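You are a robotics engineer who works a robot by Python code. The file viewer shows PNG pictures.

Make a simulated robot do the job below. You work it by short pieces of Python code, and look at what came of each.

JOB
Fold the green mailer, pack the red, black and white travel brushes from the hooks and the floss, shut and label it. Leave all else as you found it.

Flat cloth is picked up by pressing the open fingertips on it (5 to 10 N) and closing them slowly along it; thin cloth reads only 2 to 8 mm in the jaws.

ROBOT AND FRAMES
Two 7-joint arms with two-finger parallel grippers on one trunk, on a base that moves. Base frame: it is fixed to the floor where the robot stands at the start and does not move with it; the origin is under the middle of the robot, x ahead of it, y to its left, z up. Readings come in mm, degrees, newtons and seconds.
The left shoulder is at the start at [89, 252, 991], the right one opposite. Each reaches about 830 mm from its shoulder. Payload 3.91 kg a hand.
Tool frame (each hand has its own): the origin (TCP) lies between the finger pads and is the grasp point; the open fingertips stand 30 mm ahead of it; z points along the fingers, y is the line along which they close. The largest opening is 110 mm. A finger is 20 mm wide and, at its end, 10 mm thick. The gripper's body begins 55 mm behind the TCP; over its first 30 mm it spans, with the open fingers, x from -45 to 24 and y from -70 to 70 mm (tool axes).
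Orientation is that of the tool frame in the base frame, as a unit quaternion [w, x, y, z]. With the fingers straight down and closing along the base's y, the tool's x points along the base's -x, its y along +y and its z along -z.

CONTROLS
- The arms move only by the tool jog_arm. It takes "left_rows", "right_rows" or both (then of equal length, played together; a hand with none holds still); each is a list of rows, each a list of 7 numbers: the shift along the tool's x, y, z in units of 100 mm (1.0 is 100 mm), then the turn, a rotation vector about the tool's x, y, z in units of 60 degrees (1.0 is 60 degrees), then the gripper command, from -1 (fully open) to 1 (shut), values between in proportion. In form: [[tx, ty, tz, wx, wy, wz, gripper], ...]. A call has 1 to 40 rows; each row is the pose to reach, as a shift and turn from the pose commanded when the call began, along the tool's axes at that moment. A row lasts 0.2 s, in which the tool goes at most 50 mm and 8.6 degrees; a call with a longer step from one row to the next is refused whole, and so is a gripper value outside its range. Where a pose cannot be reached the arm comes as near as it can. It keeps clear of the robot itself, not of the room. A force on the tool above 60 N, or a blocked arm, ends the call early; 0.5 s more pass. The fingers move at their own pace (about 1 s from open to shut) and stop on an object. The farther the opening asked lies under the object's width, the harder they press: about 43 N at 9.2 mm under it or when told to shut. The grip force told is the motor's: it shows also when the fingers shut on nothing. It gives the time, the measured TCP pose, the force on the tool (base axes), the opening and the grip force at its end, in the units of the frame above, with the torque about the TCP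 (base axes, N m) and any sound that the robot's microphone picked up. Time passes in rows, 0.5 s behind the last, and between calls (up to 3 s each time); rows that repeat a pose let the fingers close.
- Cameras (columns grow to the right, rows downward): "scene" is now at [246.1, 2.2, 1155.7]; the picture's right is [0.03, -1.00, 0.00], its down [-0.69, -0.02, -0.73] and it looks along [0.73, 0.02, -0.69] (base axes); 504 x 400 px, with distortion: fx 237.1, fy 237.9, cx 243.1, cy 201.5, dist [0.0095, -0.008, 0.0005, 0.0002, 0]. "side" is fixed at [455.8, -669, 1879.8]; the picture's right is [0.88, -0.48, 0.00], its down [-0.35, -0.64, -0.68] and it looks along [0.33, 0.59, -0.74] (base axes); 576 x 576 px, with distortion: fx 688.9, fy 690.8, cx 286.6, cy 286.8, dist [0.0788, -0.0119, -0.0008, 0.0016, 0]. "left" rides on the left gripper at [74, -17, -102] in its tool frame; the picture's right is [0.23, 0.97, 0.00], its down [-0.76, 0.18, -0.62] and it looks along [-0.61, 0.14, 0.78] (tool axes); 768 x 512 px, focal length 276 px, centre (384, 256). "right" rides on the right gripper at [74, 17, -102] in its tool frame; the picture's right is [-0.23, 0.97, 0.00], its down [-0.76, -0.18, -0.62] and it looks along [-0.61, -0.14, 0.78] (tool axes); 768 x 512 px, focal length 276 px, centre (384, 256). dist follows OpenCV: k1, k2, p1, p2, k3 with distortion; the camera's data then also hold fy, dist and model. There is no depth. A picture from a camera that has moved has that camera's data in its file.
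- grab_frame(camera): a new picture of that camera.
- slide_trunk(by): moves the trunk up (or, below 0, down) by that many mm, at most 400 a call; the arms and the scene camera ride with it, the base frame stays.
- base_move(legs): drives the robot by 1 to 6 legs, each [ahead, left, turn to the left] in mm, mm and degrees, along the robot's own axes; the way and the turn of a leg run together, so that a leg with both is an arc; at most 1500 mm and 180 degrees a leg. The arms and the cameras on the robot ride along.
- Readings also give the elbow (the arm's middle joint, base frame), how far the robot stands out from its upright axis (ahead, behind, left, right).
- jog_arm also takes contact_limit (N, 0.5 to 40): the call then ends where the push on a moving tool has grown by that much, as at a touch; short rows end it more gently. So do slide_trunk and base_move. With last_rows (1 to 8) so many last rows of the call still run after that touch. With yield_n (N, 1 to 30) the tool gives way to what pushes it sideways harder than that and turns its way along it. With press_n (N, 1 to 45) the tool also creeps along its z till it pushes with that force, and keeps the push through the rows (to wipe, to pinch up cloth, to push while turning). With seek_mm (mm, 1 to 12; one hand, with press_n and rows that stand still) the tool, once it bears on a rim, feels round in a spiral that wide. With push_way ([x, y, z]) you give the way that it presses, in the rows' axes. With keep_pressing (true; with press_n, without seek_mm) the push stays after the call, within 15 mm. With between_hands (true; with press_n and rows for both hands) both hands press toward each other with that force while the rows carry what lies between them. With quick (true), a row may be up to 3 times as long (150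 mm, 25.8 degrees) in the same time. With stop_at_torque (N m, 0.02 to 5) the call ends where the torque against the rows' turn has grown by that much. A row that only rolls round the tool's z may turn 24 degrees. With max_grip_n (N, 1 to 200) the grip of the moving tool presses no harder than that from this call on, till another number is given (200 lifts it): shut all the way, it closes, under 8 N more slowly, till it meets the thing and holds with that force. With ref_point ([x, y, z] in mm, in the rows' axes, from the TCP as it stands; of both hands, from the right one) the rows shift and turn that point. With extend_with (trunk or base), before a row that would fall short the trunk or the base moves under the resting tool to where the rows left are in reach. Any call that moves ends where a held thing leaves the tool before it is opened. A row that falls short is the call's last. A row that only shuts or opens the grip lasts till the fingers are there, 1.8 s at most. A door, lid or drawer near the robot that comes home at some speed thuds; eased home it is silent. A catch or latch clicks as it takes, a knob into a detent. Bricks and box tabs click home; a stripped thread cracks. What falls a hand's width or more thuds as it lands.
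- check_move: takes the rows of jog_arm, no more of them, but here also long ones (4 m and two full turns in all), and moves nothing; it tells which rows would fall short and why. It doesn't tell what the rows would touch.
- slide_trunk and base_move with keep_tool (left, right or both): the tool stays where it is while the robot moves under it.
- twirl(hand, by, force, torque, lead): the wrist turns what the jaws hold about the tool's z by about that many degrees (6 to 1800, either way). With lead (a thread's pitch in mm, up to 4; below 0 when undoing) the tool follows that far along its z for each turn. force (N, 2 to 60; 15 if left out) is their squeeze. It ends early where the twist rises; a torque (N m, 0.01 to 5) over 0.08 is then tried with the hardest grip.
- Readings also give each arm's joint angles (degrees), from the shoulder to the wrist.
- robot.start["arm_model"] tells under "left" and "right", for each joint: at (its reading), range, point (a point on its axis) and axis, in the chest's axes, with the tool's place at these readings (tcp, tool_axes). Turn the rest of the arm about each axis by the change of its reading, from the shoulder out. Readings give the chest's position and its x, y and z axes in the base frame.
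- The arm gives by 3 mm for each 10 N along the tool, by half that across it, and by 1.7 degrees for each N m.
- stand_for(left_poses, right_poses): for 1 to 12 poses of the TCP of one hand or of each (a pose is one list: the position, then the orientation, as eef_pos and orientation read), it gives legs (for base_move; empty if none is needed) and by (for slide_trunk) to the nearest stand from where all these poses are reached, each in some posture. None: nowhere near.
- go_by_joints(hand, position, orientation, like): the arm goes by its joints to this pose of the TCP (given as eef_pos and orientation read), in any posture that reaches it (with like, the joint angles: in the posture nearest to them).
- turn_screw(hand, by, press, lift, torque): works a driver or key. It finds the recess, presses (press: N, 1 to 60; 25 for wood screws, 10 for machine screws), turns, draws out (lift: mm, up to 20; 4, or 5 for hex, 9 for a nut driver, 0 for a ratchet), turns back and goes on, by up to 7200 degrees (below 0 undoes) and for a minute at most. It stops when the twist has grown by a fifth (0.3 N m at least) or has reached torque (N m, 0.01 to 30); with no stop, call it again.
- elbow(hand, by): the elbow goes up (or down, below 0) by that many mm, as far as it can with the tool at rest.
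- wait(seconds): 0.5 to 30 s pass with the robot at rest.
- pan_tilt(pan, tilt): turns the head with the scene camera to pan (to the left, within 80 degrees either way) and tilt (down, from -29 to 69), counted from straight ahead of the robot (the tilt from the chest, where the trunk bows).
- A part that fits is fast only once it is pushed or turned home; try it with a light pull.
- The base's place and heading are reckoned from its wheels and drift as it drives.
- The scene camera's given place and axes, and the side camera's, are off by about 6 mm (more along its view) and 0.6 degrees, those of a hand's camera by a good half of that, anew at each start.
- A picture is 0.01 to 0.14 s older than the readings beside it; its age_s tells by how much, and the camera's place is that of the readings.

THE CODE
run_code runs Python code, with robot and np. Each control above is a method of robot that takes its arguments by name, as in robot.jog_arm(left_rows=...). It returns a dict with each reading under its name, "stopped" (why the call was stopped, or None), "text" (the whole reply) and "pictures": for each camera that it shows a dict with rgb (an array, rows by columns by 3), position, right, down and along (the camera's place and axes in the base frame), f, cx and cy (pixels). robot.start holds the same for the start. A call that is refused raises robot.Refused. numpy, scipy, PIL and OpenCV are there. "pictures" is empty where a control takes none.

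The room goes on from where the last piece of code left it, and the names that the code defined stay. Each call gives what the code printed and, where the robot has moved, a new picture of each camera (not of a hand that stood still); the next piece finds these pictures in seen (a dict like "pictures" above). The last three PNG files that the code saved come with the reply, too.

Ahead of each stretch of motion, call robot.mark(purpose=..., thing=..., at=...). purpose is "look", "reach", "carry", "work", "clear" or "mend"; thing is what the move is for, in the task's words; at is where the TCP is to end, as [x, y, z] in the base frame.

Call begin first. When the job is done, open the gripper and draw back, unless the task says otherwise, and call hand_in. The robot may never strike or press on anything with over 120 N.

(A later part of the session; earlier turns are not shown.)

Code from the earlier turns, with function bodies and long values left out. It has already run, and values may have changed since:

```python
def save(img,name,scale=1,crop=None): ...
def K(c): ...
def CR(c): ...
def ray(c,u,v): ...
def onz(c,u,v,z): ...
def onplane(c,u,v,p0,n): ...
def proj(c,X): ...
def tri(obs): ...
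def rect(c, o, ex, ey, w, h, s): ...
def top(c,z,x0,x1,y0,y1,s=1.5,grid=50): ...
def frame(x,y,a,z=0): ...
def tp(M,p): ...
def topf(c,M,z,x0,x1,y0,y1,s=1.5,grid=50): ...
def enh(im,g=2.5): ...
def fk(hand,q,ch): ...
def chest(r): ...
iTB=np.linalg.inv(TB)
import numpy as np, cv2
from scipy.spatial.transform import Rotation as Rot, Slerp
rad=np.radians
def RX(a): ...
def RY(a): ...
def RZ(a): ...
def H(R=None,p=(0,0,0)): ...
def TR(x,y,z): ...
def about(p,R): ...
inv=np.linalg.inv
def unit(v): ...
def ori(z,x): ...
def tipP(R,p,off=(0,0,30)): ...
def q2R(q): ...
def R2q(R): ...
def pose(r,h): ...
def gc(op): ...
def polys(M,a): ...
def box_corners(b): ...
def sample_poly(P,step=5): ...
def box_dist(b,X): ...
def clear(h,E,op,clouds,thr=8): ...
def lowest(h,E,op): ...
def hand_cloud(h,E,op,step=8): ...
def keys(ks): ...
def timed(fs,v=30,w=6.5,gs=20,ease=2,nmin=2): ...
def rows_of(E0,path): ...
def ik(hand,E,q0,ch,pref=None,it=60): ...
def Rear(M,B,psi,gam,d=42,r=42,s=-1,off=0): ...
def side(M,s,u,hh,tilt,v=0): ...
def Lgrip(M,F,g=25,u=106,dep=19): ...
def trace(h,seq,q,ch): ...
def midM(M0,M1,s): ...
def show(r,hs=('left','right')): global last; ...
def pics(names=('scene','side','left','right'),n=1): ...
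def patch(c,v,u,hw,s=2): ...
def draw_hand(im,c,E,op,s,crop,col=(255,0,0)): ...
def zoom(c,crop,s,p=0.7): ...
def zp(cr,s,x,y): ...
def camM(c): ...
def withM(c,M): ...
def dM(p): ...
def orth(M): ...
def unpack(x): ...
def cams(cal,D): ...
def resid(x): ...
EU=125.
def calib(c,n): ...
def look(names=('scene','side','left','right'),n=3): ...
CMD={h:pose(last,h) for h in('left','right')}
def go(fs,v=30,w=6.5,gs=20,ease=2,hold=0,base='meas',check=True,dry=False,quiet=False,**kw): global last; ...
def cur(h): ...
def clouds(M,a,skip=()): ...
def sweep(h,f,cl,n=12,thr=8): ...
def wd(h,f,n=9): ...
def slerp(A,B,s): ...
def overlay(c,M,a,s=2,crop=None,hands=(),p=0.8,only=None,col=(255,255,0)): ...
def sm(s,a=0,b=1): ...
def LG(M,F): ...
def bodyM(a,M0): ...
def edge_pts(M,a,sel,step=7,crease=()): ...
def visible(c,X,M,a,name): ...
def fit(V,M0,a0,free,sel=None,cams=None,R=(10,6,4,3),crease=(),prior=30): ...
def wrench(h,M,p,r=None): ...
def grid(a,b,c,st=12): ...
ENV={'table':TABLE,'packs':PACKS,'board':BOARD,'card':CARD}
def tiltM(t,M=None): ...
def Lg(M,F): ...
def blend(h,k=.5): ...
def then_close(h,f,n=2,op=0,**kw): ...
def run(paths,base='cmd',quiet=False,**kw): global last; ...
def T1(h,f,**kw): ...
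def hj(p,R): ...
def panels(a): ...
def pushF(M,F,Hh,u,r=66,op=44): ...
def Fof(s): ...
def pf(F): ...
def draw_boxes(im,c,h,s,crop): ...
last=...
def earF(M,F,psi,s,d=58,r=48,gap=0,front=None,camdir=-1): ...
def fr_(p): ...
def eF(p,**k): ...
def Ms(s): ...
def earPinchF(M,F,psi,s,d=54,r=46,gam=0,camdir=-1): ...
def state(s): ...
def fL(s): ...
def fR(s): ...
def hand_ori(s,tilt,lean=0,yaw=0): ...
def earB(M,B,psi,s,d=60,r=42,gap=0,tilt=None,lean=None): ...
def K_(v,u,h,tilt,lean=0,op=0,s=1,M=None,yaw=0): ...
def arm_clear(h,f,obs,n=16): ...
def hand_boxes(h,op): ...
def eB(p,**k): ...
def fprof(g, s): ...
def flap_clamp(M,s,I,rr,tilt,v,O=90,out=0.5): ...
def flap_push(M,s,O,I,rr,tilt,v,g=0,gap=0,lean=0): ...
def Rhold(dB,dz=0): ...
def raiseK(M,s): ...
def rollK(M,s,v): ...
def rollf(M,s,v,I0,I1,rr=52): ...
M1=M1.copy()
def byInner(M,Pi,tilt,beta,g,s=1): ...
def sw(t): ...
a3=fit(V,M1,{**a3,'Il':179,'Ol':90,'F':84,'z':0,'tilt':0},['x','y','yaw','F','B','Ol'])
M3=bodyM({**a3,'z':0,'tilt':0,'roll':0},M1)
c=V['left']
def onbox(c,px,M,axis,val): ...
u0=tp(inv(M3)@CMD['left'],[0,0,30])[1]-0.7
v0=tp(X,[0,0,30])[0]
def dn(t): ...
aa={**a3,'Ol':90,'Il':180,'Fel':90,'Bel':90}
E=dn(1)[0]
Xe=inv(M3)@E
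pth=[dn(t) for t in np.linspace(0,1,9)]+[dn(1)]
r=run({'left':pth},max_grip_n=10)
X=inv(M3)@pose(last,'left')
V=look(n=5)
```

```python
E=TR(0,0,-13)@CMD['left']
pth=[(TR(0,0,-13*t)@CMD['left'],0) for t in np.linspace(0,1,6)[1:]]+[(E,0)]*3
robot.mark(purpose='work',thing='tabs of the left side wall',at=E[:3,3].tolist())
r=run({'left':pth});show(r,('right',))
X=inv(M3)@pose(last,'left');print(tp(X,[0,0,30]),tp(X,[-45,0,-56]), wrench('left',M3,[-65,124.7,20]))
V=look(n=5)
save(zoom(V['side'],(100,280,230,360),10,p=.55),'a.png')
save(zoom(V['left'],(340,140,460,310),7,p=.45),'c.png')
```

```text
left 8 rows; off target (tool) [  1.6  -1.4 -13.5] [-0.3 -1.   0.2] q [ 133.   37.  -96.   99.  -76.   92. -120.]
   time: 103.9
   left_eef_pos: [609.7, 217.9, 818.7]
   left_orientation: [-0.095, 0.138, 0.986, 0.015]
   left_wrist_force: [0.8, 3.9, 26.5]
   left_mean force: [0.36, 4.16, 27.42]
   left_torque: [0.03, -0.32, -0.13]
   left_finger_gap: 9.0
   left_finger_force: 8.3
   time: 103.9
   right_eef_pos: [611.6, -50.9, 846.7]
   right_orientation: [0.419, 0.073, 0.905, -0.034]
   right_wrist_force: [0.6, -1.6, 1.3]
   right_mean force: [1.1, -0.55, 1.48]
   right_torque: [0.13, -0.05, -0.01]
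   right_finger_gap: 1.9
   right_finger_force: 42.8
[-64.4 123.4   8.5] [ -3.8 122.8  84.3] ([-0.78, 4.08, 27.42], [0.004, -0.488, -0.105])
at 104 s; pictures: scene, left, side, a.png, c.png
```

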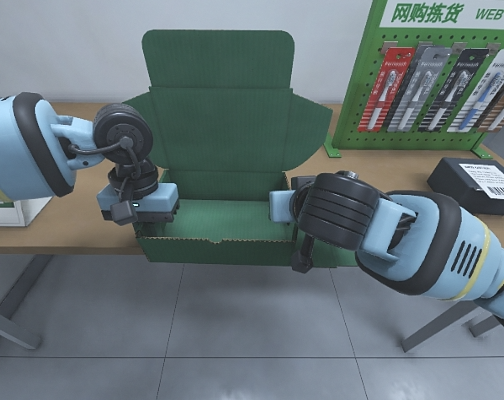

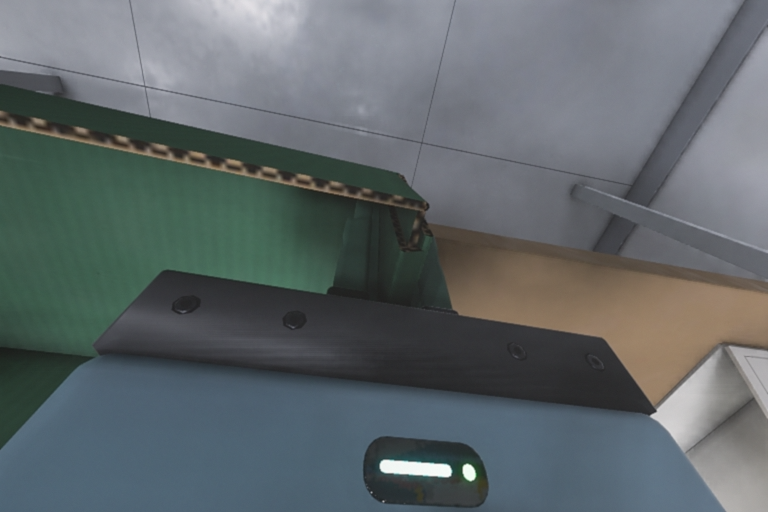

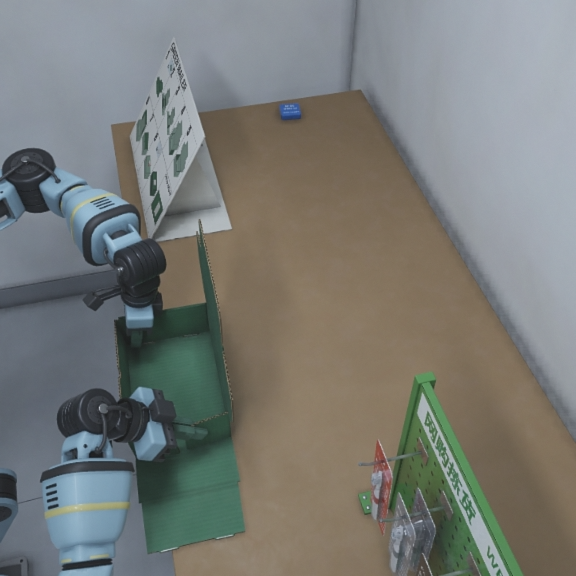

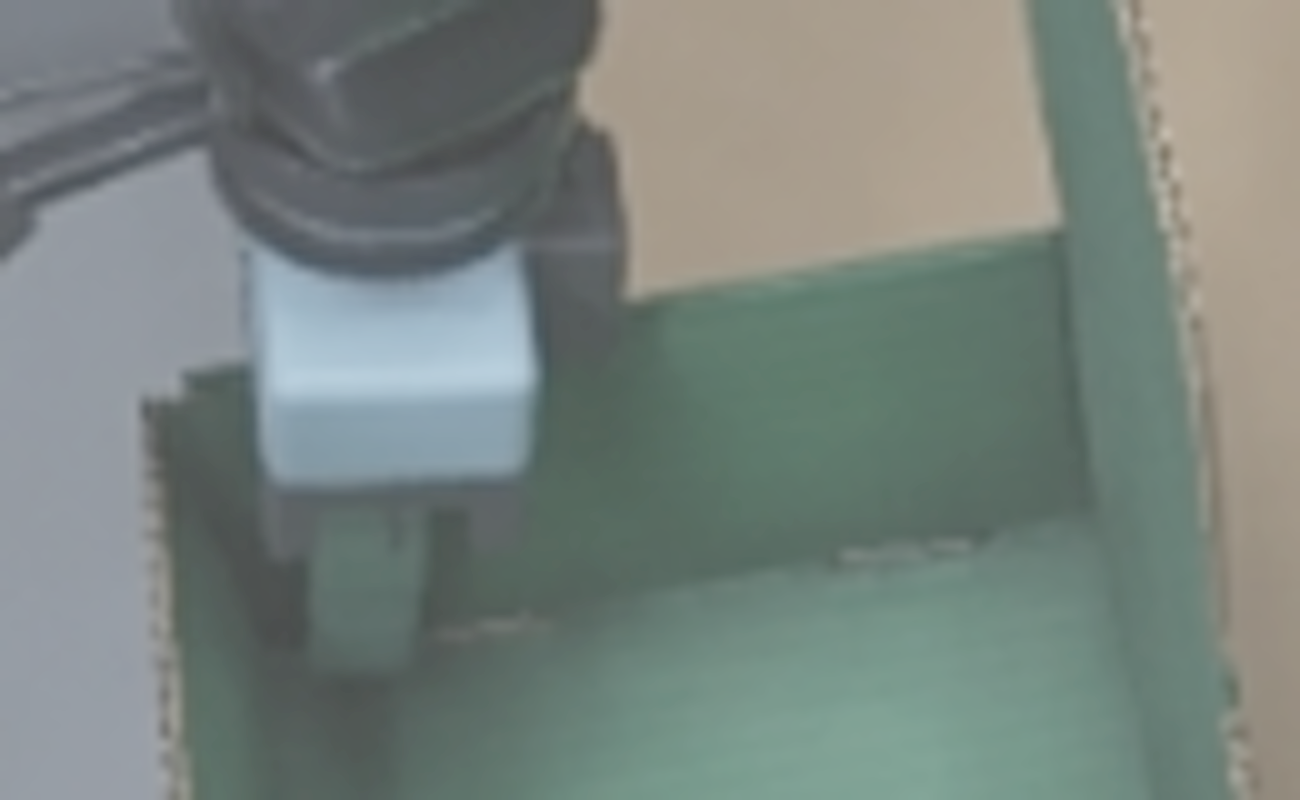

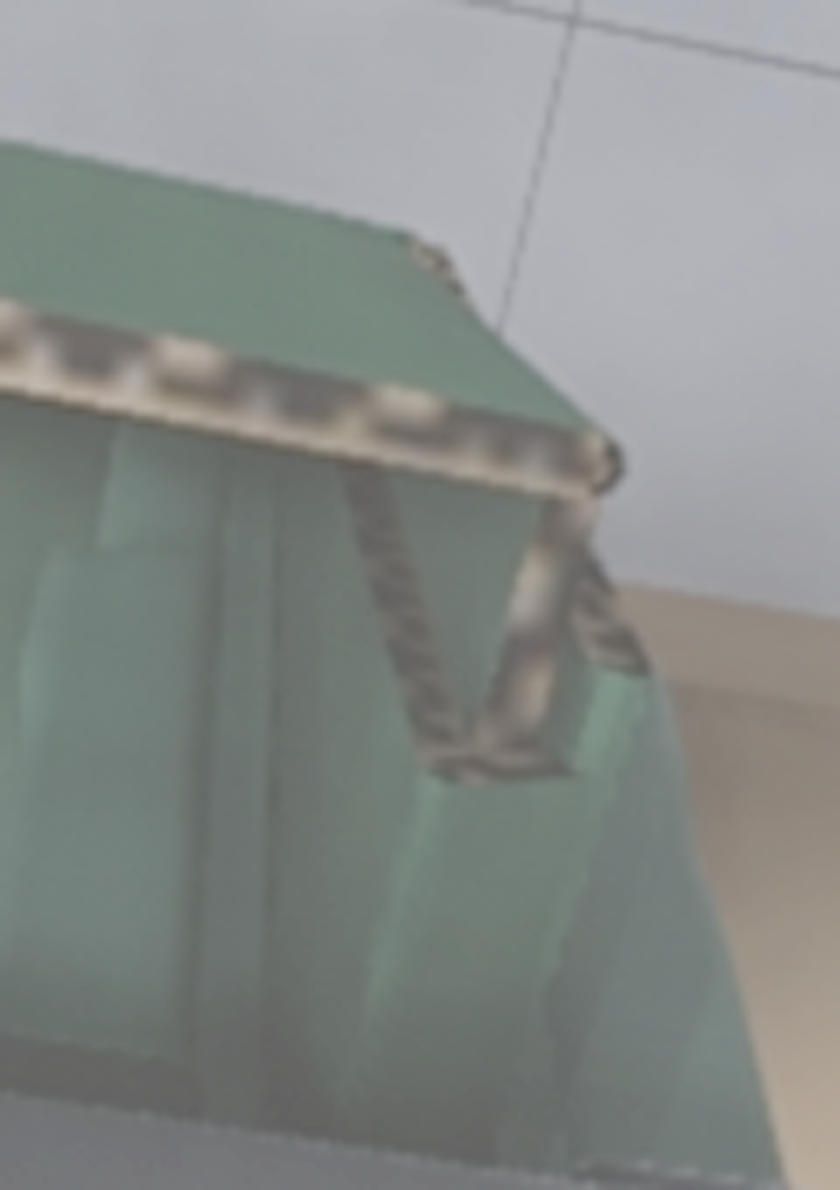

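```python
E0=CMD['left'].copy();piv=tp(M3,[-55,124.7,47-13]);vax=M3[:3,0]
def tl(t): return TR(*(M3[:3,1]*1.5*t))@about(piv,Rot.from_rotvec(vax*rad(3*t)).as_matrix())@E0,0
Xe=inv(M3)@tl(1)[0];print(tp(inv(M3)@E0,[0,0,30]),tp(Xe,[0,0,30]),tp(Xe,[0,0,-55]))
pth=[tl(t) for t in np.linspace(0,1,5)[1:]]+[tl(1)]*3
r=run({'left':pth},max_grip_n=16);show(r,('right',))
X=inv(M3)@pose(last,'left');print(tp(X,[0,0,30]),tp(X,[-23,0,-55]), wrench('left',M3,[-65,124.7,20]))
V=look(n=5)
save(zoom(V['side'],(100,280,230,360),10,p=.55),'a.png')
save(zoom(V['left'],(340,140,460,310),7,p=.45),'c.png')
```

```text
[-66.2 124.7  -5. ] [-66.2 128.2  -4.9] [-48.5 123.9  78.1]
left 7 rows; off target (tool) [  1.4  -2.7 -13.4] [ 2.2 -1.2  0.4] q [ 133.   37.  -98.   99.  -76.   92. -120.]
   time: 105.4
   left_eef_pos: [609.8, 217.9, 818.4]
   left_orientation: [-0.092, 0.135, 0.986, 0.019]
   left_wrist_force: [1.5, 1.2, 25.3]
   left_mean force: [0.95, 1.47, 25.76]
   left_torque: [-1.07, 0.05, 0.09]
   left_finger_gap: 9.0
   left_finger_force: 16.7
   time: 105.4
   right_eef_pos: [611.6, -50.9, 846.7]
   right_orientation: [0.419, 0.073, 0.905, -0.034]
   right_wrist_force: [0.4, -0.4, 1.7]
   right_mean force: [0.56, -0.19, 1.37]
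   right_torque: [0.08, -0.05, 0.03]
   right_finger_gap: 1.9
   right_finger_force: 43.2
[-64.2 123.7   8.1] [-25.7 122.7  87.3] ([0.52, 1.65, 25.76], [-1.109, -0.398, 0.101])
at 105 s; pictures: scene, side, a.png, c.png
```

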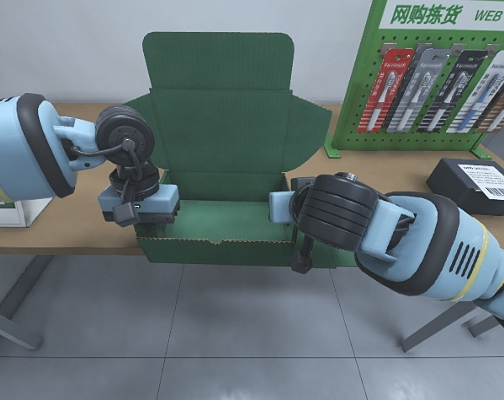

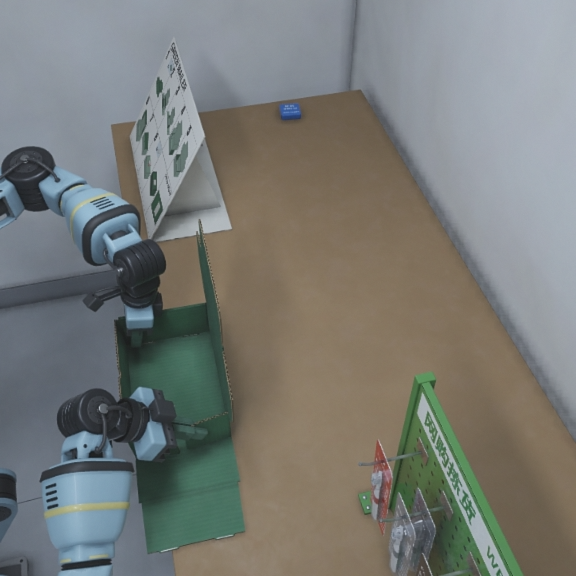

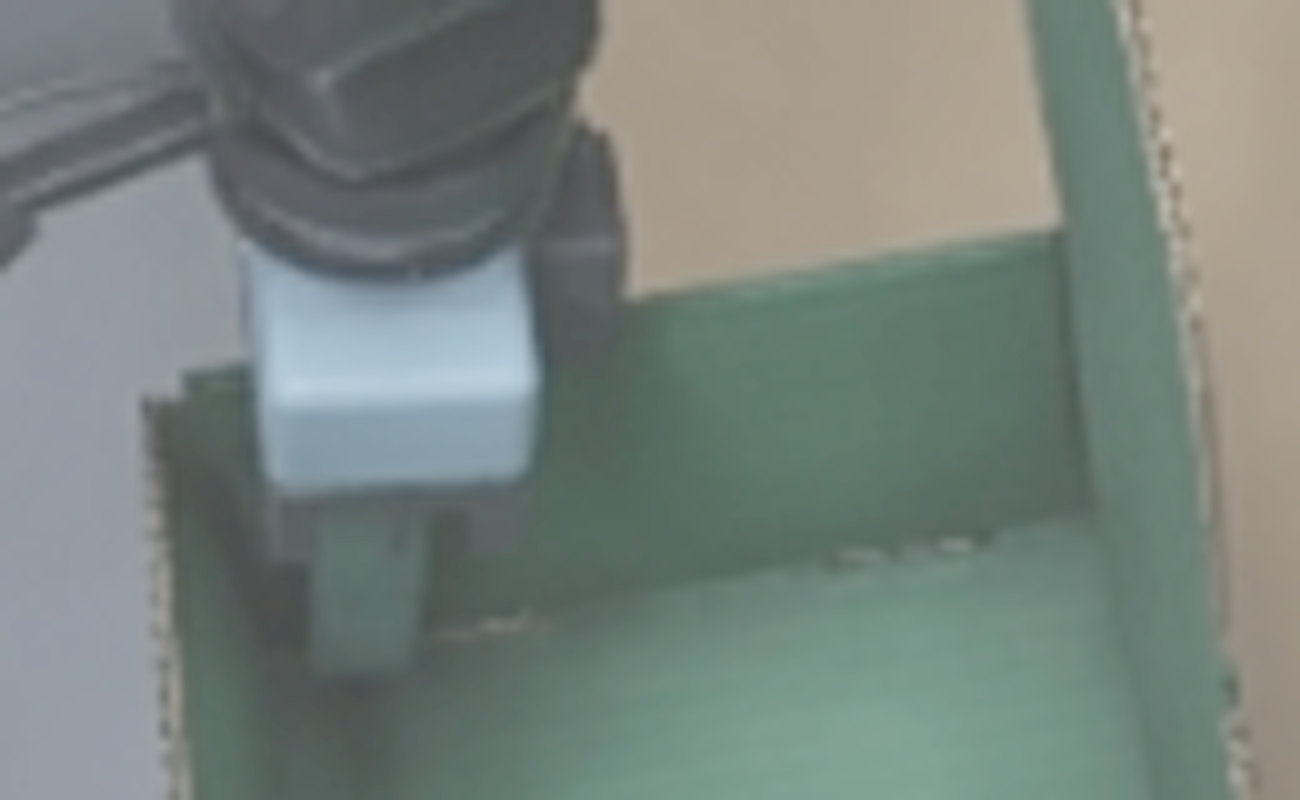

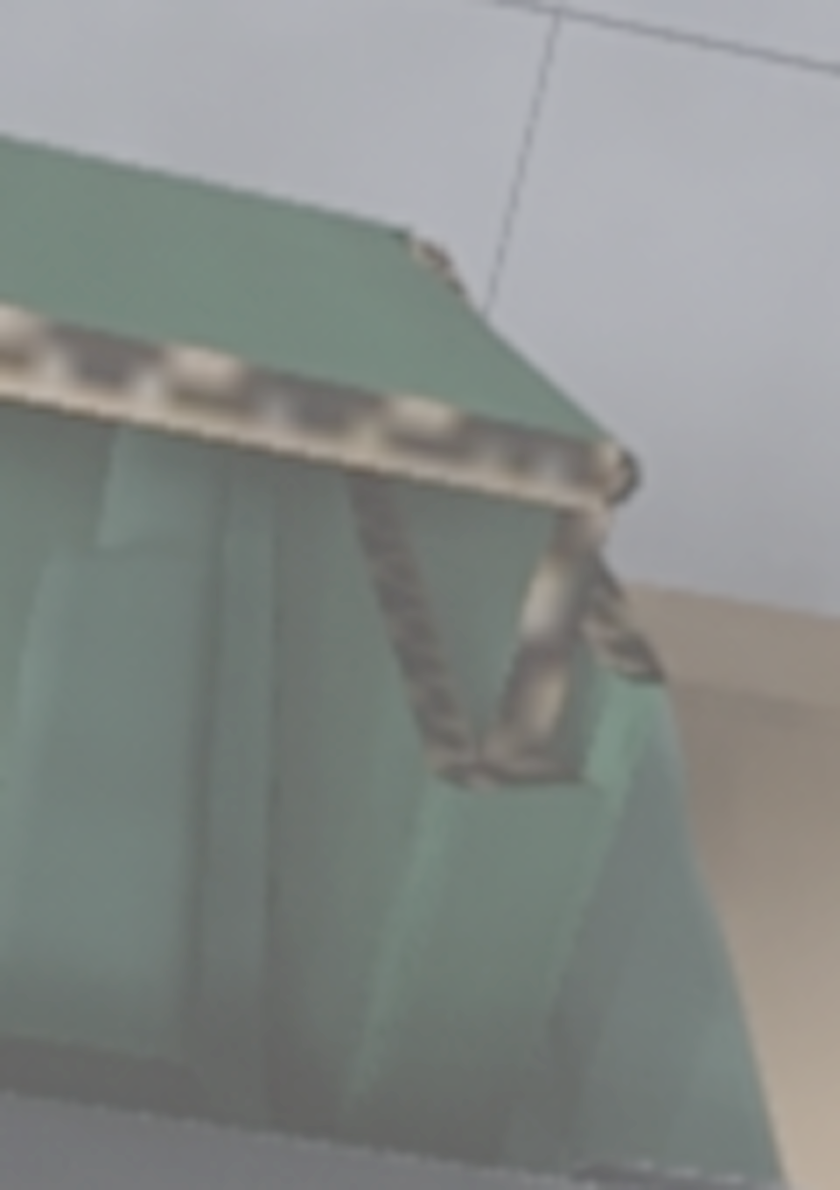

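```python
V=look(n=8);c=V['left']
save(zoom(c,(390,215,450,265),20,p=.45),'a.png')
for nm,q in [('a',(445,785)),('b',(520,788)),('c',(590,788)),('o1',(615,676)),('o2',(665,683)),('Fa',(0,390)),('Fb',(590,512))]:
    px=(340+(q[0]+.5)/7-.5,140+(q[1]+.5)/7-.5)
    print(nm,[onbox(c,px,M3,0,v).round(1).tolist() for v in(-92,-84,-82,-80)])
save(zoom(V['scene'],(150,180,210,250),16,p=.6),'b.png')
```

```text
a [[-92.0, 113.6, 110.6], [-84.0, 117.7, 93.9], [-82.0, 118.8, 89.7], [-80.0, 119.8, 85.5]]
b [[-92.0, 115.4, 110.0], [-84.0, 120.3, 93.1], [-82.0, 121.6, 88.9], [-80.0, 122.8, 84.7]]
c [[-92.0, 117.2, 109.4], [-84.0, 122.9, 92.2], [-82.0, 124.3, 87.9], [-80.0, 125.7, 83.6]]
o1 [[-92.0, 119.2, 102.3], [-84.0, 125.8, 81.9], [-82.0, 127.5, 76.8], [-80.0, 129.2, 71.7]]
o2 [[-92.0, 120.7, 102.1], [-84.0, 127.9, 81.6], [-82.0, 129.7, 76.5], [-80.0, 131.5, 71.4]]
Fa [[-92.0, 101.9, 88.2], [-84.0, 100.8, 61.5], [-82.0, 100.5, 54.9], [-80.0, 100.2, 48.2]]
Fb [[-92.0, 121.2, 88.4], [-84.0, 128.7, 61.8], [-82.0, 130.6, 55.1], [-80.0, 132.4, 48.5]]
at 105 s; pictures: a.png, b.png
```

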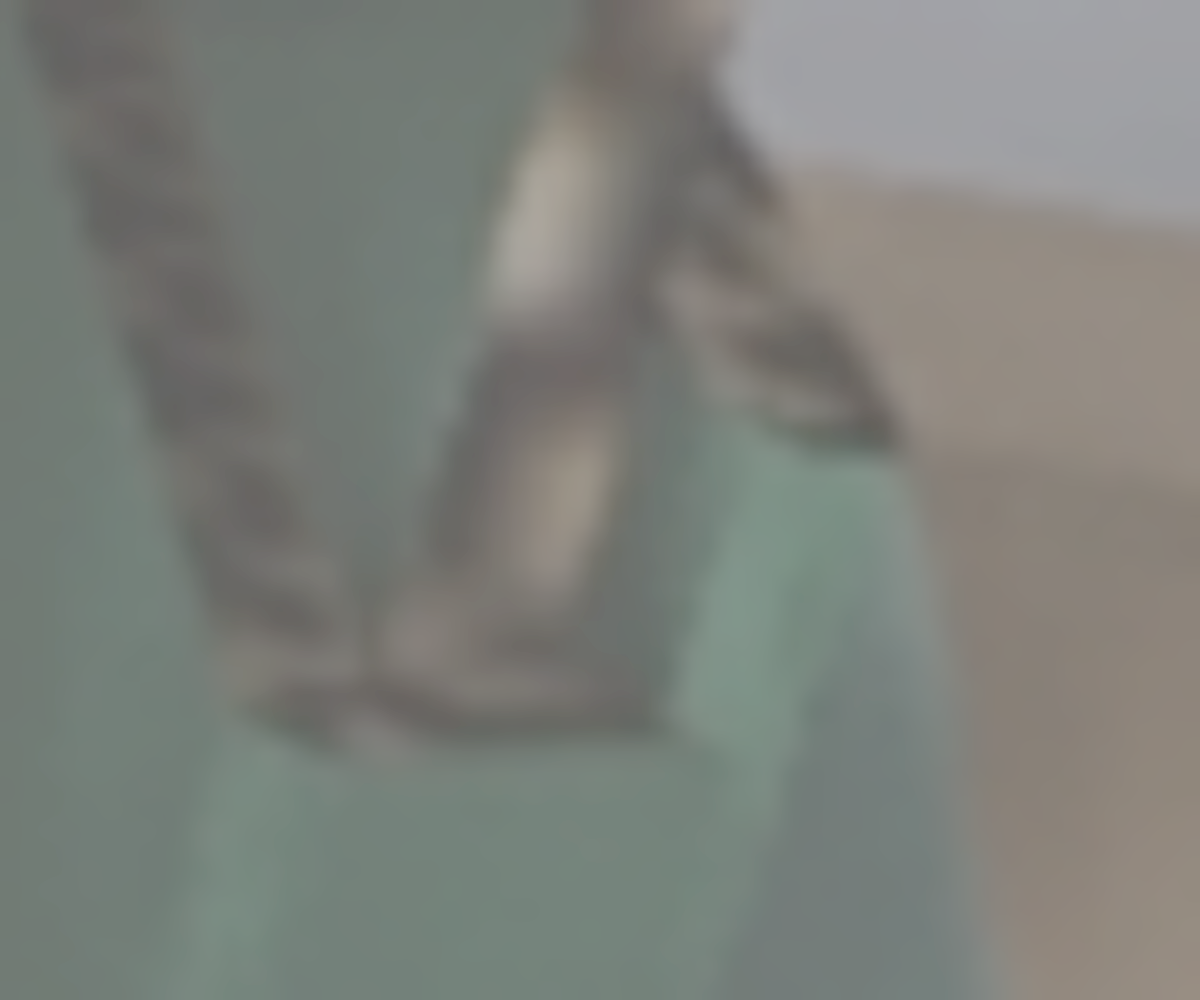

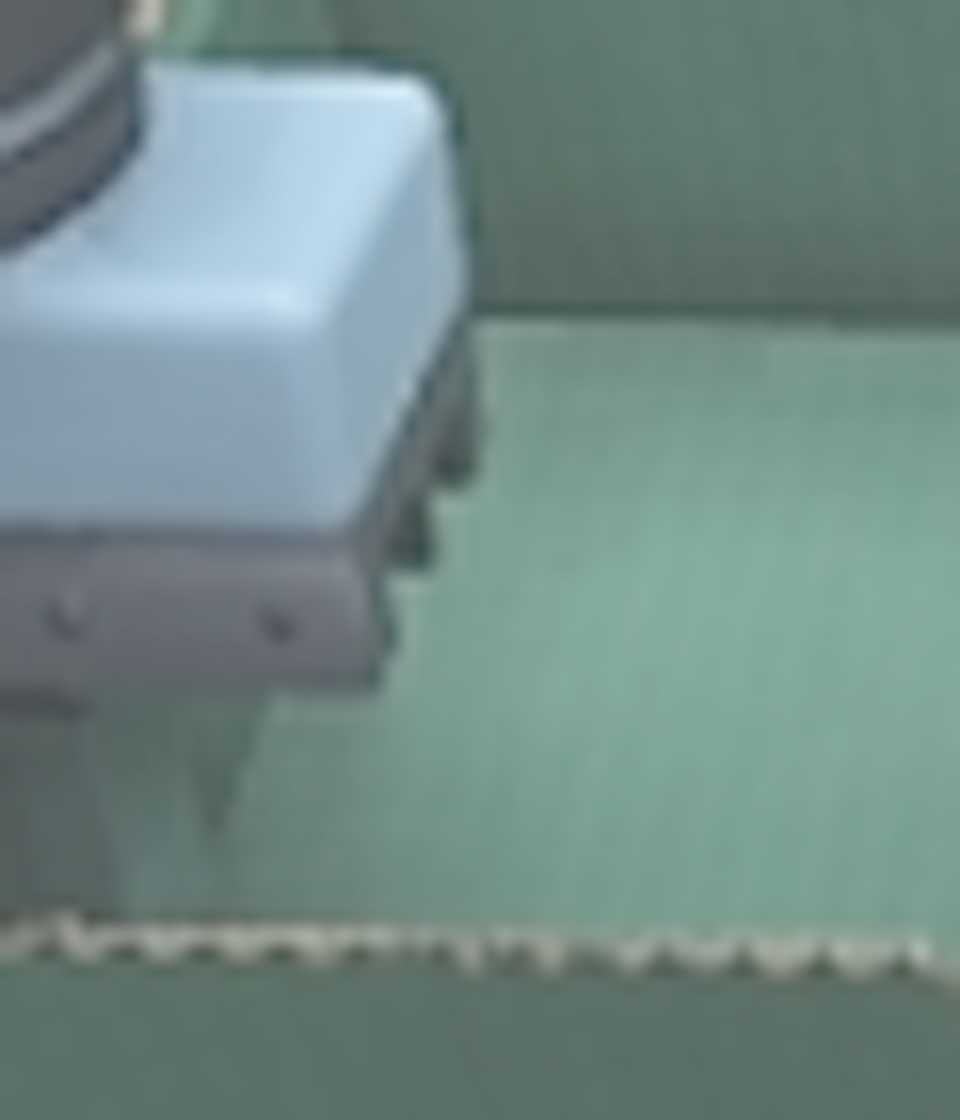

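```python
Ea=CMD['left'].copy();pe=tp(Ea,[-23,0,-55]);uax=M3[:3,1]
def pr(t):
    E=tl(1-0.7*t)[0];E=about(pe,Rot.from_rotvec(uax*rad(2*t)).as_matrix())@E
    return TR(0,0,-10.5*t)@E,0
Xe=inv(M3)@pr(1)[0];print(tp(Xe,[0,0,30]),tp(Xe,[-23,0,-55]),tp(inv(M3)@Ea,[-23,0,-55]),Xe[:3,2])
assert Xe[0,2]<-0.22
pth=[pr(t) for t in np.linspace(0,1,6)[1:]]+[pr(1)]*5
r=run({'left':pth},max_grip_n=8);show(r,('right',))
X=inv(M3)@pose(last,'left');print(tp(X,[0,0,30]),tp(X,[-23,0,-55]), wrench('left',M3,[-65,124.7,20]))
g_=robot.grab_frame(camera='left');print(g_['text'])
V=look(n=5)
save(zoom(V['side'],(100,280,230,360),10,p=.55),'a.png')
save(zoom(V['left'],(340,140,460,310),7,p=.45),'c.png')
```

```text
[-68.9 125.8 -14. ] [-26.  124.5  62.9] [-26.  124.1  73.3] [-0.2  0.  -1. ]
left 10 rows; off target (tool) [  1.8  -1.4 -19.4] [ 0.2 -3.3  0.4] q [ 133.   36.  -98.   99.  -76.   92. -120.]
   time: 107.5
   left_eef_pos: [609.8, 218.2, 815.1]
   left_orientation: [-0.092, 0.139, 0.986, 0.018]
   left_wrist_force: [3.0, 4.6, 40.1]
   left_mean force: [3.16, 4.56, 40.29]
   left_torque: [-0.36, -1.08, -0.34]
   left_finger_gap: 9.6
   left_finger_force: 10.7
   heard: click, click
   time: 107.5
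   right_eef_pos: [611.5, -50.9, 846.7]
   right_orientation: [0.418, 0.073, 0.905, -0.034]
   right_wrist_force: [2.1, -1.1, 0.9]
   right_mean force: [1.58, -0.84, 0.32]
   right_torque: [0.13, -0.01, 0.01]
   right_finger_gap: 1.9
   right_finger_force: 43.0
   heard: click, click
[-64.2 124.    4.8] [-25.8 122.8  84. ] ([1.81, 5.21, 40.29], [-0.173, -1.367, -0.306])
taken
at 108 s; pictures: scene, side, a.png, c.png
```

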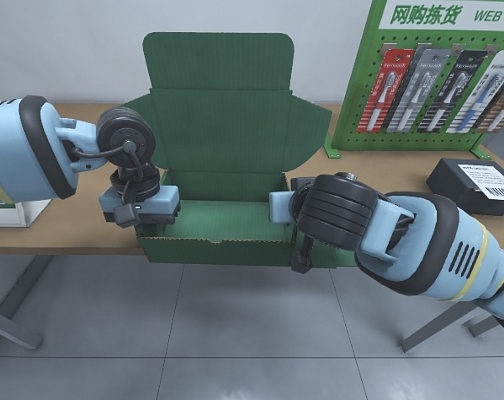

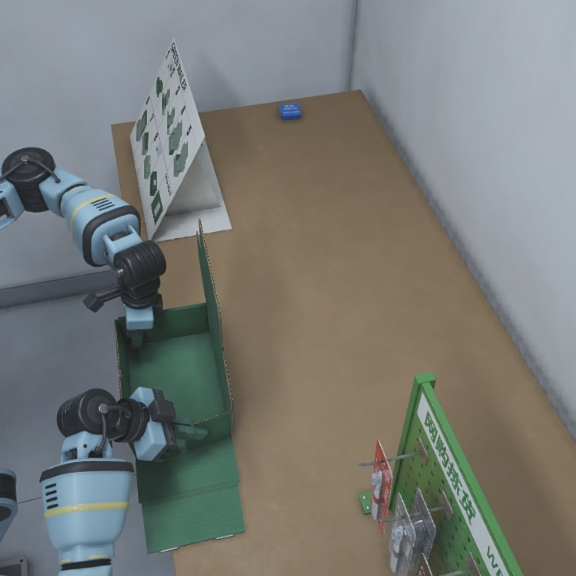

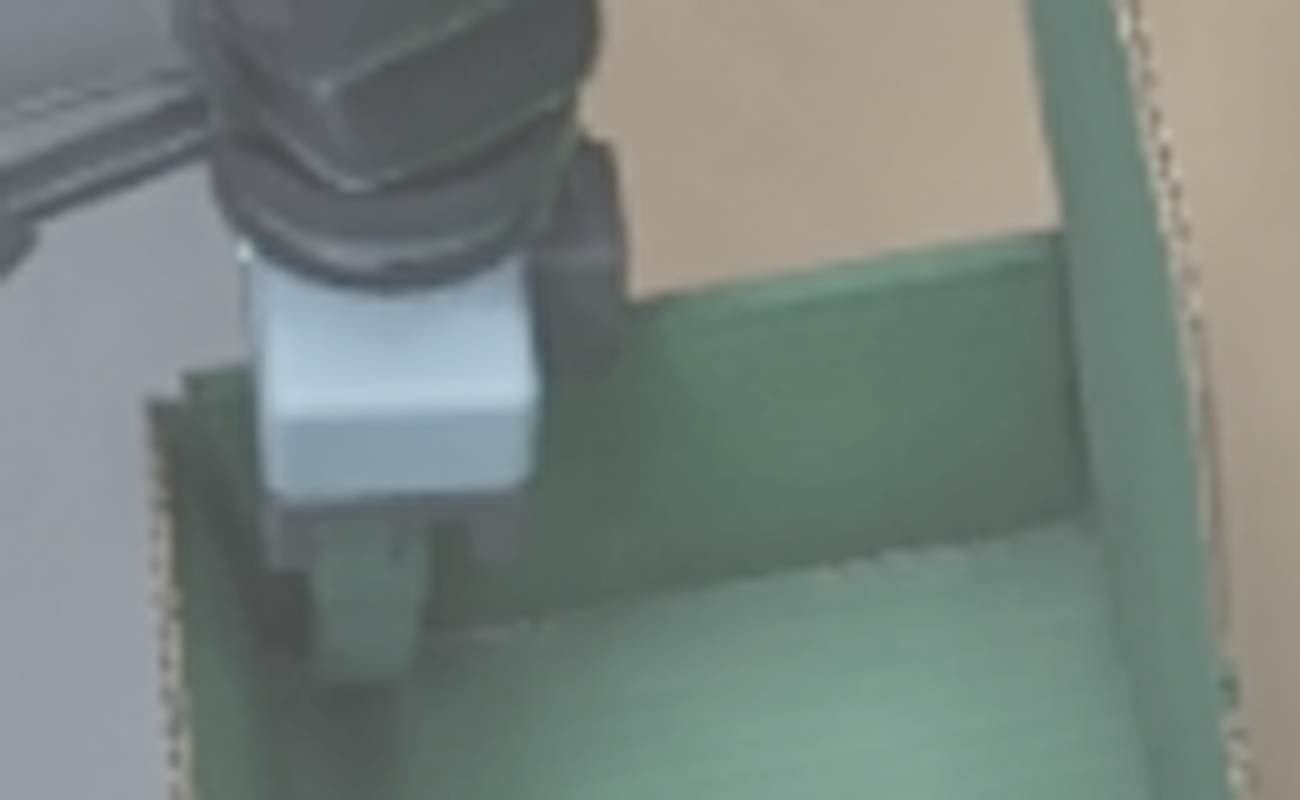

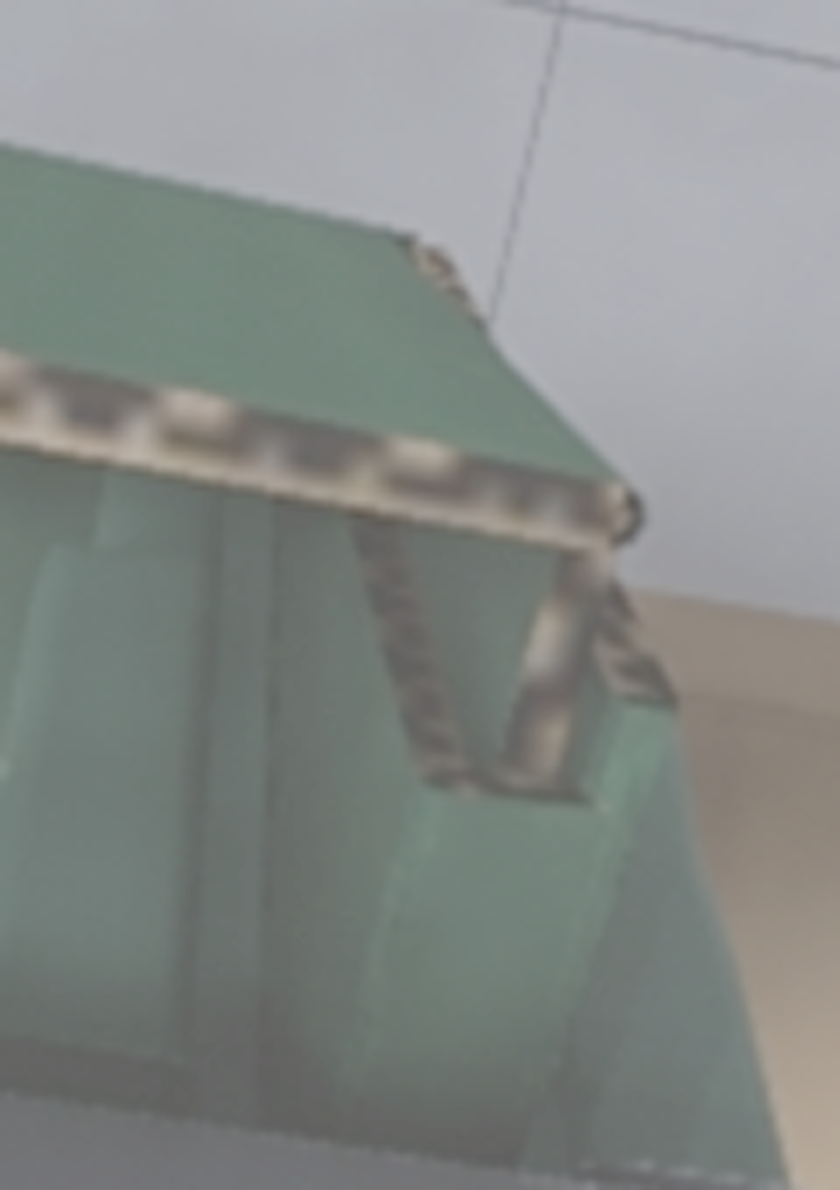

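```python
a4=fit(V,M1,{**a3,'Il':180,'Ol':90,'F':85,'z':0,'tilt':0,'roll':0},['x','y','yaw','F','B','Fer','Ber'])
M4=bodyM(a4,M1);a4={k:v for k,v in a4.items() if k not in('x','y','z','yaw','tilt','roll')};print(a4)
XR=inv(M4)@pose(last,'right');print(XR,tp(XR,[-10,0,30]))
def push1(M,B,psi,lean,g,d=52,r=42,gap=0,tilt=0,s=-1):
    W=panels({'B':B})['B'][0];c,sn=np.cos(rad(psi)),np.sin(rad(psi))
    n=W[:3,:3]@np.array([0,s*sn,-c]);p=tp(W,[r,s*(EU+d*c),1+d*sn])+n*(1.3+gap)
    R=hand_ori(s,tilt,lean)
    return M@H(R,p-R@np.array([-10,s*g/2,30])),g
Bq=86
kk=[(CMD['right'],0),push1(M4,89,84,49,16,d=47,r=52,gap=1),push1(M4,88,86,38,36,d=52,r=50,gap=1),push1(M4,Bq,92,24,46,d=52,r=46),push1(M4,Bq,110,17,46),push1(M4,Bq,130,16,46),push1(M4,Bq,145,16,46),push1(M4,Bq,155,16,46)]
ps=[84,84,86,92,110,130,145,155]
for (E,g),p in zip(kk,ps):
    aa={**a4,'Ber':p,'B':87};print(p,tp(inv(M4)@E,[0,0,30]).round(1),clear('right',E,max(g,2),clouds(M4,aa),7))
fo=keys(kk);print(wd('right',fo),arm_clear('right',fo,{**ENV,**clouds(M4,{**a4,'B':87})}))
```

```text
{'x': '-0.4±0.3', 'y': '-0.4±0.2', 'yaw': '0.0±0.1', 'F': '84.8±0.3', 'B': '89.7±0.1', 'Fer': '77.0±0.4', 'Ber': '79.1±1.1'} {'scene': 108, 'side': 237, 'left': 14, 'right': 36} inl 0.83
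{'F': np.float64(84.83717929564078), 'B': np.float64(89.67950197457432), 'Fel': 88, 'Fer': np.float64(77.0483550705312), 'Bel': 86, 'Ber': np.float64(79.0601202198302), 'Ol': 90, 'Il': 180}
[[  -0.6   -0.1    0.8   15.8]
 [  -0.1    1.     0.1 -134.1]
 [  -0.8    0.    -0.6   65.7]
 [   0.     0.     0.     1. ]] [  45.  -130.8   53.9]
84 [  38.1 -129.6   46.4] [('F-', 'Fer', 3.0), ('c-', 'Fer', 4.4), ('body', 'Fer', 1.6), ('f+', 'Ber', 2.2), ('f-', 'Ber', -0.6), ('F+', 'Ber', 2.1), ('F-', 'Ber', -0.5)]
84 [  31.9 -124.2   46.3] [('F-', 'Fer', -1.6), ('c-', 'Fer', 2.8), ('body', 'Fer', 2.2), ('f-', 'Ber', -1.0), ('F-', 'Ber', -2.2)]
86 [  26.2 -112.9   46.6] [('F-', 'Fer', 3.8), ('f-', 'Ber', -0.4), ('F-', 'Ber', -0.7)]
92 [  26.2 -101.5   46.4] [('f-', 'Ber', 0.4), ('F-', 'Ber', 0.7)]
110 [ 28.2 -85.4  43.4] [('f-', 'Ber', 0.6), ('F-', 'Ber', 2.5)]
130 [ 36.7 -69.6  43. ] [('f-', 'Ber', 0.5), ('F-', 'Ber', 3.8)]
145 [ 46.5 -60.1  42.3] [('f-', 'Ber', 0.4), ('F-', 'Ber', 4.7)]
155 [ 54.2 -55.4  41.8] [('f-', 'Ber', 0.3), ('F-', 'Ber', 4.8)]
[376. 381. 394. 413. 435. 460. 489. 509. 528.] {'F': (59, 0.07), 'L': (50, 1.0), 'T': (50, 1.0), 'Fer': (61, 0.07), 'Wr': (67, 1.0)}
at 108 s; pictures: none, as the robot has not moved
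```

```python
def mixM(A,B,s): 
    D=inv(A)@B;return A@H(Rot.from_rotvec(s*Rot.from_matrix(D[:3,:3]).as_rotvec()).as_matrix(),s*D[:3,3])
E0=pose(last,'right');tip0=tp(E0,[0,0,30]);yR=E0[:3,1]
def piv(dl,g,dz=0): return TR(0,0,dz)@about(tip0,Rot.from_rotvec(yR*rad(dl)).as_matrix())@E0@TR(0,g/2-2.2,0),g
print((inv(M4)@piv(10,14)[0])[:3,2])
kk=[(CMD['right'],0),piv(3,10,1),piv(12,26,3),push1(M4,Bq,88,26,42,d=47,r=48,gap=.5),push1(M4,Bq,98,19,46,d=51,r=45),push1(M4,Bq,113,17,46),push1(M4,Bq,130,16,46),push1(M4,Bq,145,16,46),push1(M4,Bq,155,16,46)]
fo=keys(kk)
for s_ in np.linspace(0,.4,14):
    E,g=fo(s_);print(round(s_,2),tp(inv(M4)@E,[0,0,30]).round(1),round(g),clear('right',E,max(g,2),clouds(M4,{**a4,'B':88},skip=('Ber',)),9))
# hook
hk=flap_push(M4,-1,0,0,73,38,-65,gap=4,lean=8);print(tp(inv(M4)@hk[0],[0,0,30]),tp(iTB@hk[0],[0,0,30]))
```

```text
[ 0.6  0.1 -0.8]
0.0 [  38.1 -129.6   46.4] 0 [('cam', 'F', 7.5), ('F+', 'Fer', 8.5), ('F-', 'Fer', 3.0), ('c+', 'Fer', 7.2), ('c-', 'Fer', 4.4), ('body', 'Fer', 1.6), ('cam', 'Fer', 8.4)]
0.03 [  38.2 -129.2   46.9] 6 [('cam', 'F', 5.8), ('F-', 'Fer', 4.9), ('c-', 'Fer', 6.7), ('body', 'Fer', 4.4), ('cam', 'Fer', 6.6)]
0.06 [  38.2 -128.7   47.3] 10 [('cam', 'F', 5.6), ('F-', 'Fer', 6.8), ('c-', 'Fer', 8.9), ('body', 'Fer', 7.1), ('cam', 'Fer', 7.1)]
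0.09 [  38.2 -127.8   47.7] 14 [('cam', 'F', 7.6), ('F-', 'Fer', 8.7)]
0.12 [  38.2 -126.5   48.2] 17 []
0.15 [  38.1 -125.1   48.7] 20 []
0.18 [  37.9 -123.5   49. ] 22 []
0.22 [  37.6 -121.9   49.2] 24 []
0.25 [  37.2 -120.5   49.2] 26 []
0.28 [  36.7 -119.1   49.1] 29 []
0.31 [  36.2 -117.8   49. ] 31 []
0.34 [  35.6 -116.4   48.9] 33 []
0.37 [  35.  -115.    48.8] 35 []
0.4 [  34.3 -113.5   48.6] 37 []
[ -65.  -293.6  -35.6] [520.5 -53.  745.5]
at 108 s; pictures: none, as the robot has not moved
```

```python
Lh=TR(0,0,-5)@pose(last,'left')
pR=T1('right',fo,v=20,w=7,gs=14,ease=1)
pre=(TR(*(M4[:3,1]*-8))@hk[0]@TR(0,0,-60),0)
kb=[push1(M4,Bq,155,16,46),push1(M4,Bq,135,16,46,r=45),push1(M4,Bq,112,16,44,r=55),push1(M4,Bq,92,15,38,r=76,d=51),K_(22,128,108,3,14,28,s=-1,M=M4),K_(-10,200,112,14,12,8,s=-1,M=M4),K_(-55,305,70,31,9,0,s=-1,M=M4),pre]
fb_=keys(kb);pB=T1('right',fb_,v=36,w=7,gs=16,ease=2)
print(len(pR),len(pB),wd('right',fb_),arm_clear('right',fb_,{**ENV,**clouds(M4,{**a4,'B':86})}))
sweep('right',fb_,clouds(M4,{**a4,'B':86,'Fer':80},skip=('Ber',)),n=16)
pth=pR+pB;assert len(pth)<=40
pL=[(mixM(CMD['left'],Lh,min(1,(i+1)/3)),0) for i in range(len(pth))]
robot.mark(purpose='work',thing='back right ear of the mailer',at=pR[-1][0][:3,3].tolist())
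n1=len(pR)
r=run({'left':pL[:n1],'right':pR},max_grip_n=200)
V1=look(('scene','side'),1)
robot.mark(purpose='reach',thing='right side wall of the mailer',at=pre[0][:3,3].tolist())
r=run({'right':pB});show(r,('left',))
V=look()
a5=fit(V,M4,{**a4,'B':86,'Ber':82,'Fer':80},['x','y','yaw','F','B','Fer','Ber','Or','Ir'])
save(overlay(V['right'],bodyM(a5,M4),a5,2,hands=('right',)),'a.png')
save(overlay(V['side'],bodyM(a5,M4),a5,4,crop=(60,270,330,570)),'b.png')
save(zoom(V1['side'],(60,250,330,480),4),'c.png')
```

```text
9 14 [528. 492. 485. 458. 430. 411. 402. 402. 408.] {'F': (71, 0.0), 'L': (54, 0.0), 'T': (54, 0.0), 'Fer': (67, 0.0), 'Wr': (70, 0.0)}
left 9 rows; off target (tool) [ 1.  -0.1 -4.9] [ 0.3 -0.3 -0.3] q [ 133.   37.  -97.   99.  -76.   92. -119.]
right 9 rows; off target (tool) [-1.9 -1.9  2.2] [ 0.2 -0.2  0.6] q [ 116.    8.  -68.   80.   61. -102.   65.]
   time: 110.5
   left_eef_pos: [609.7, 218.1, 815.1]
   left_orientation: [-0.09, 0.136, 0.987, 0.015]
   left_wrist_force: [1.1, 3.6, 12.3]
   left_torque: [0.01, 0.03, 0.2]
   left_finger_gap: 8.8
   left_finger_force: 42.8
   right_eef_pos: [663.7, 14.2, 849.9]
   right_orientation: [0.139, 0.141, 0.98, -0.021]
   right_wrist_force: [-0.6, 0.0, 0.7]
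   right_torque: [-0.05, 0.0, -0.04]
   right_finger_gap: 46.2
   right_finger_force: 0.4
right 14 rows; off target (tool) [-0.1 -1.7  3.2] [ 0.1 -0.7  0.2] q [ 86.  75. -49. 112. 110. -68.  28.]
   time: 113.7
   right_eef_pos: [464.3, -240.4, 812.3]
   right_orientation: [0.115, 0.111, 0.937, 0.311]
   right_wrist_force: [-0.6, -0.3, -0.3]
   right_torque: [-0.01, 0.01, -0.02]
   right_finger_gap: 0.4
   right_finger_force: 32.6
   time: 113.7
   left_eef_pos: [609.6, 217.9, 815.1]
   left_orientation: [-0.089, 0.138, 0.986, 0.015]
   left_wrist_force: [2.2, 2.0, 11.8]
   left_torque: [-0.05, -0.03, 0.13]
   left_finger_gap: 8.8
   left_finger_force: 42.5
{'x': '0.0±0.2', 'y': '-0.8±0.2', 'yaw': '0.5±0.1', 'F': '86.8±0.3', 'B': '85.1±0.1', 'Fer': '76.3±0.5', 'Ber': '79.6±0.4', 'Or': '1.6±0.5', 'Ir': '-2.4±1.1'} {'scene': 219, 'side': 307, 'left': 16, 'right': 125} inl 0.85
at 114 s; pictures: scene, right, side, a.png, b.png, c.png
```

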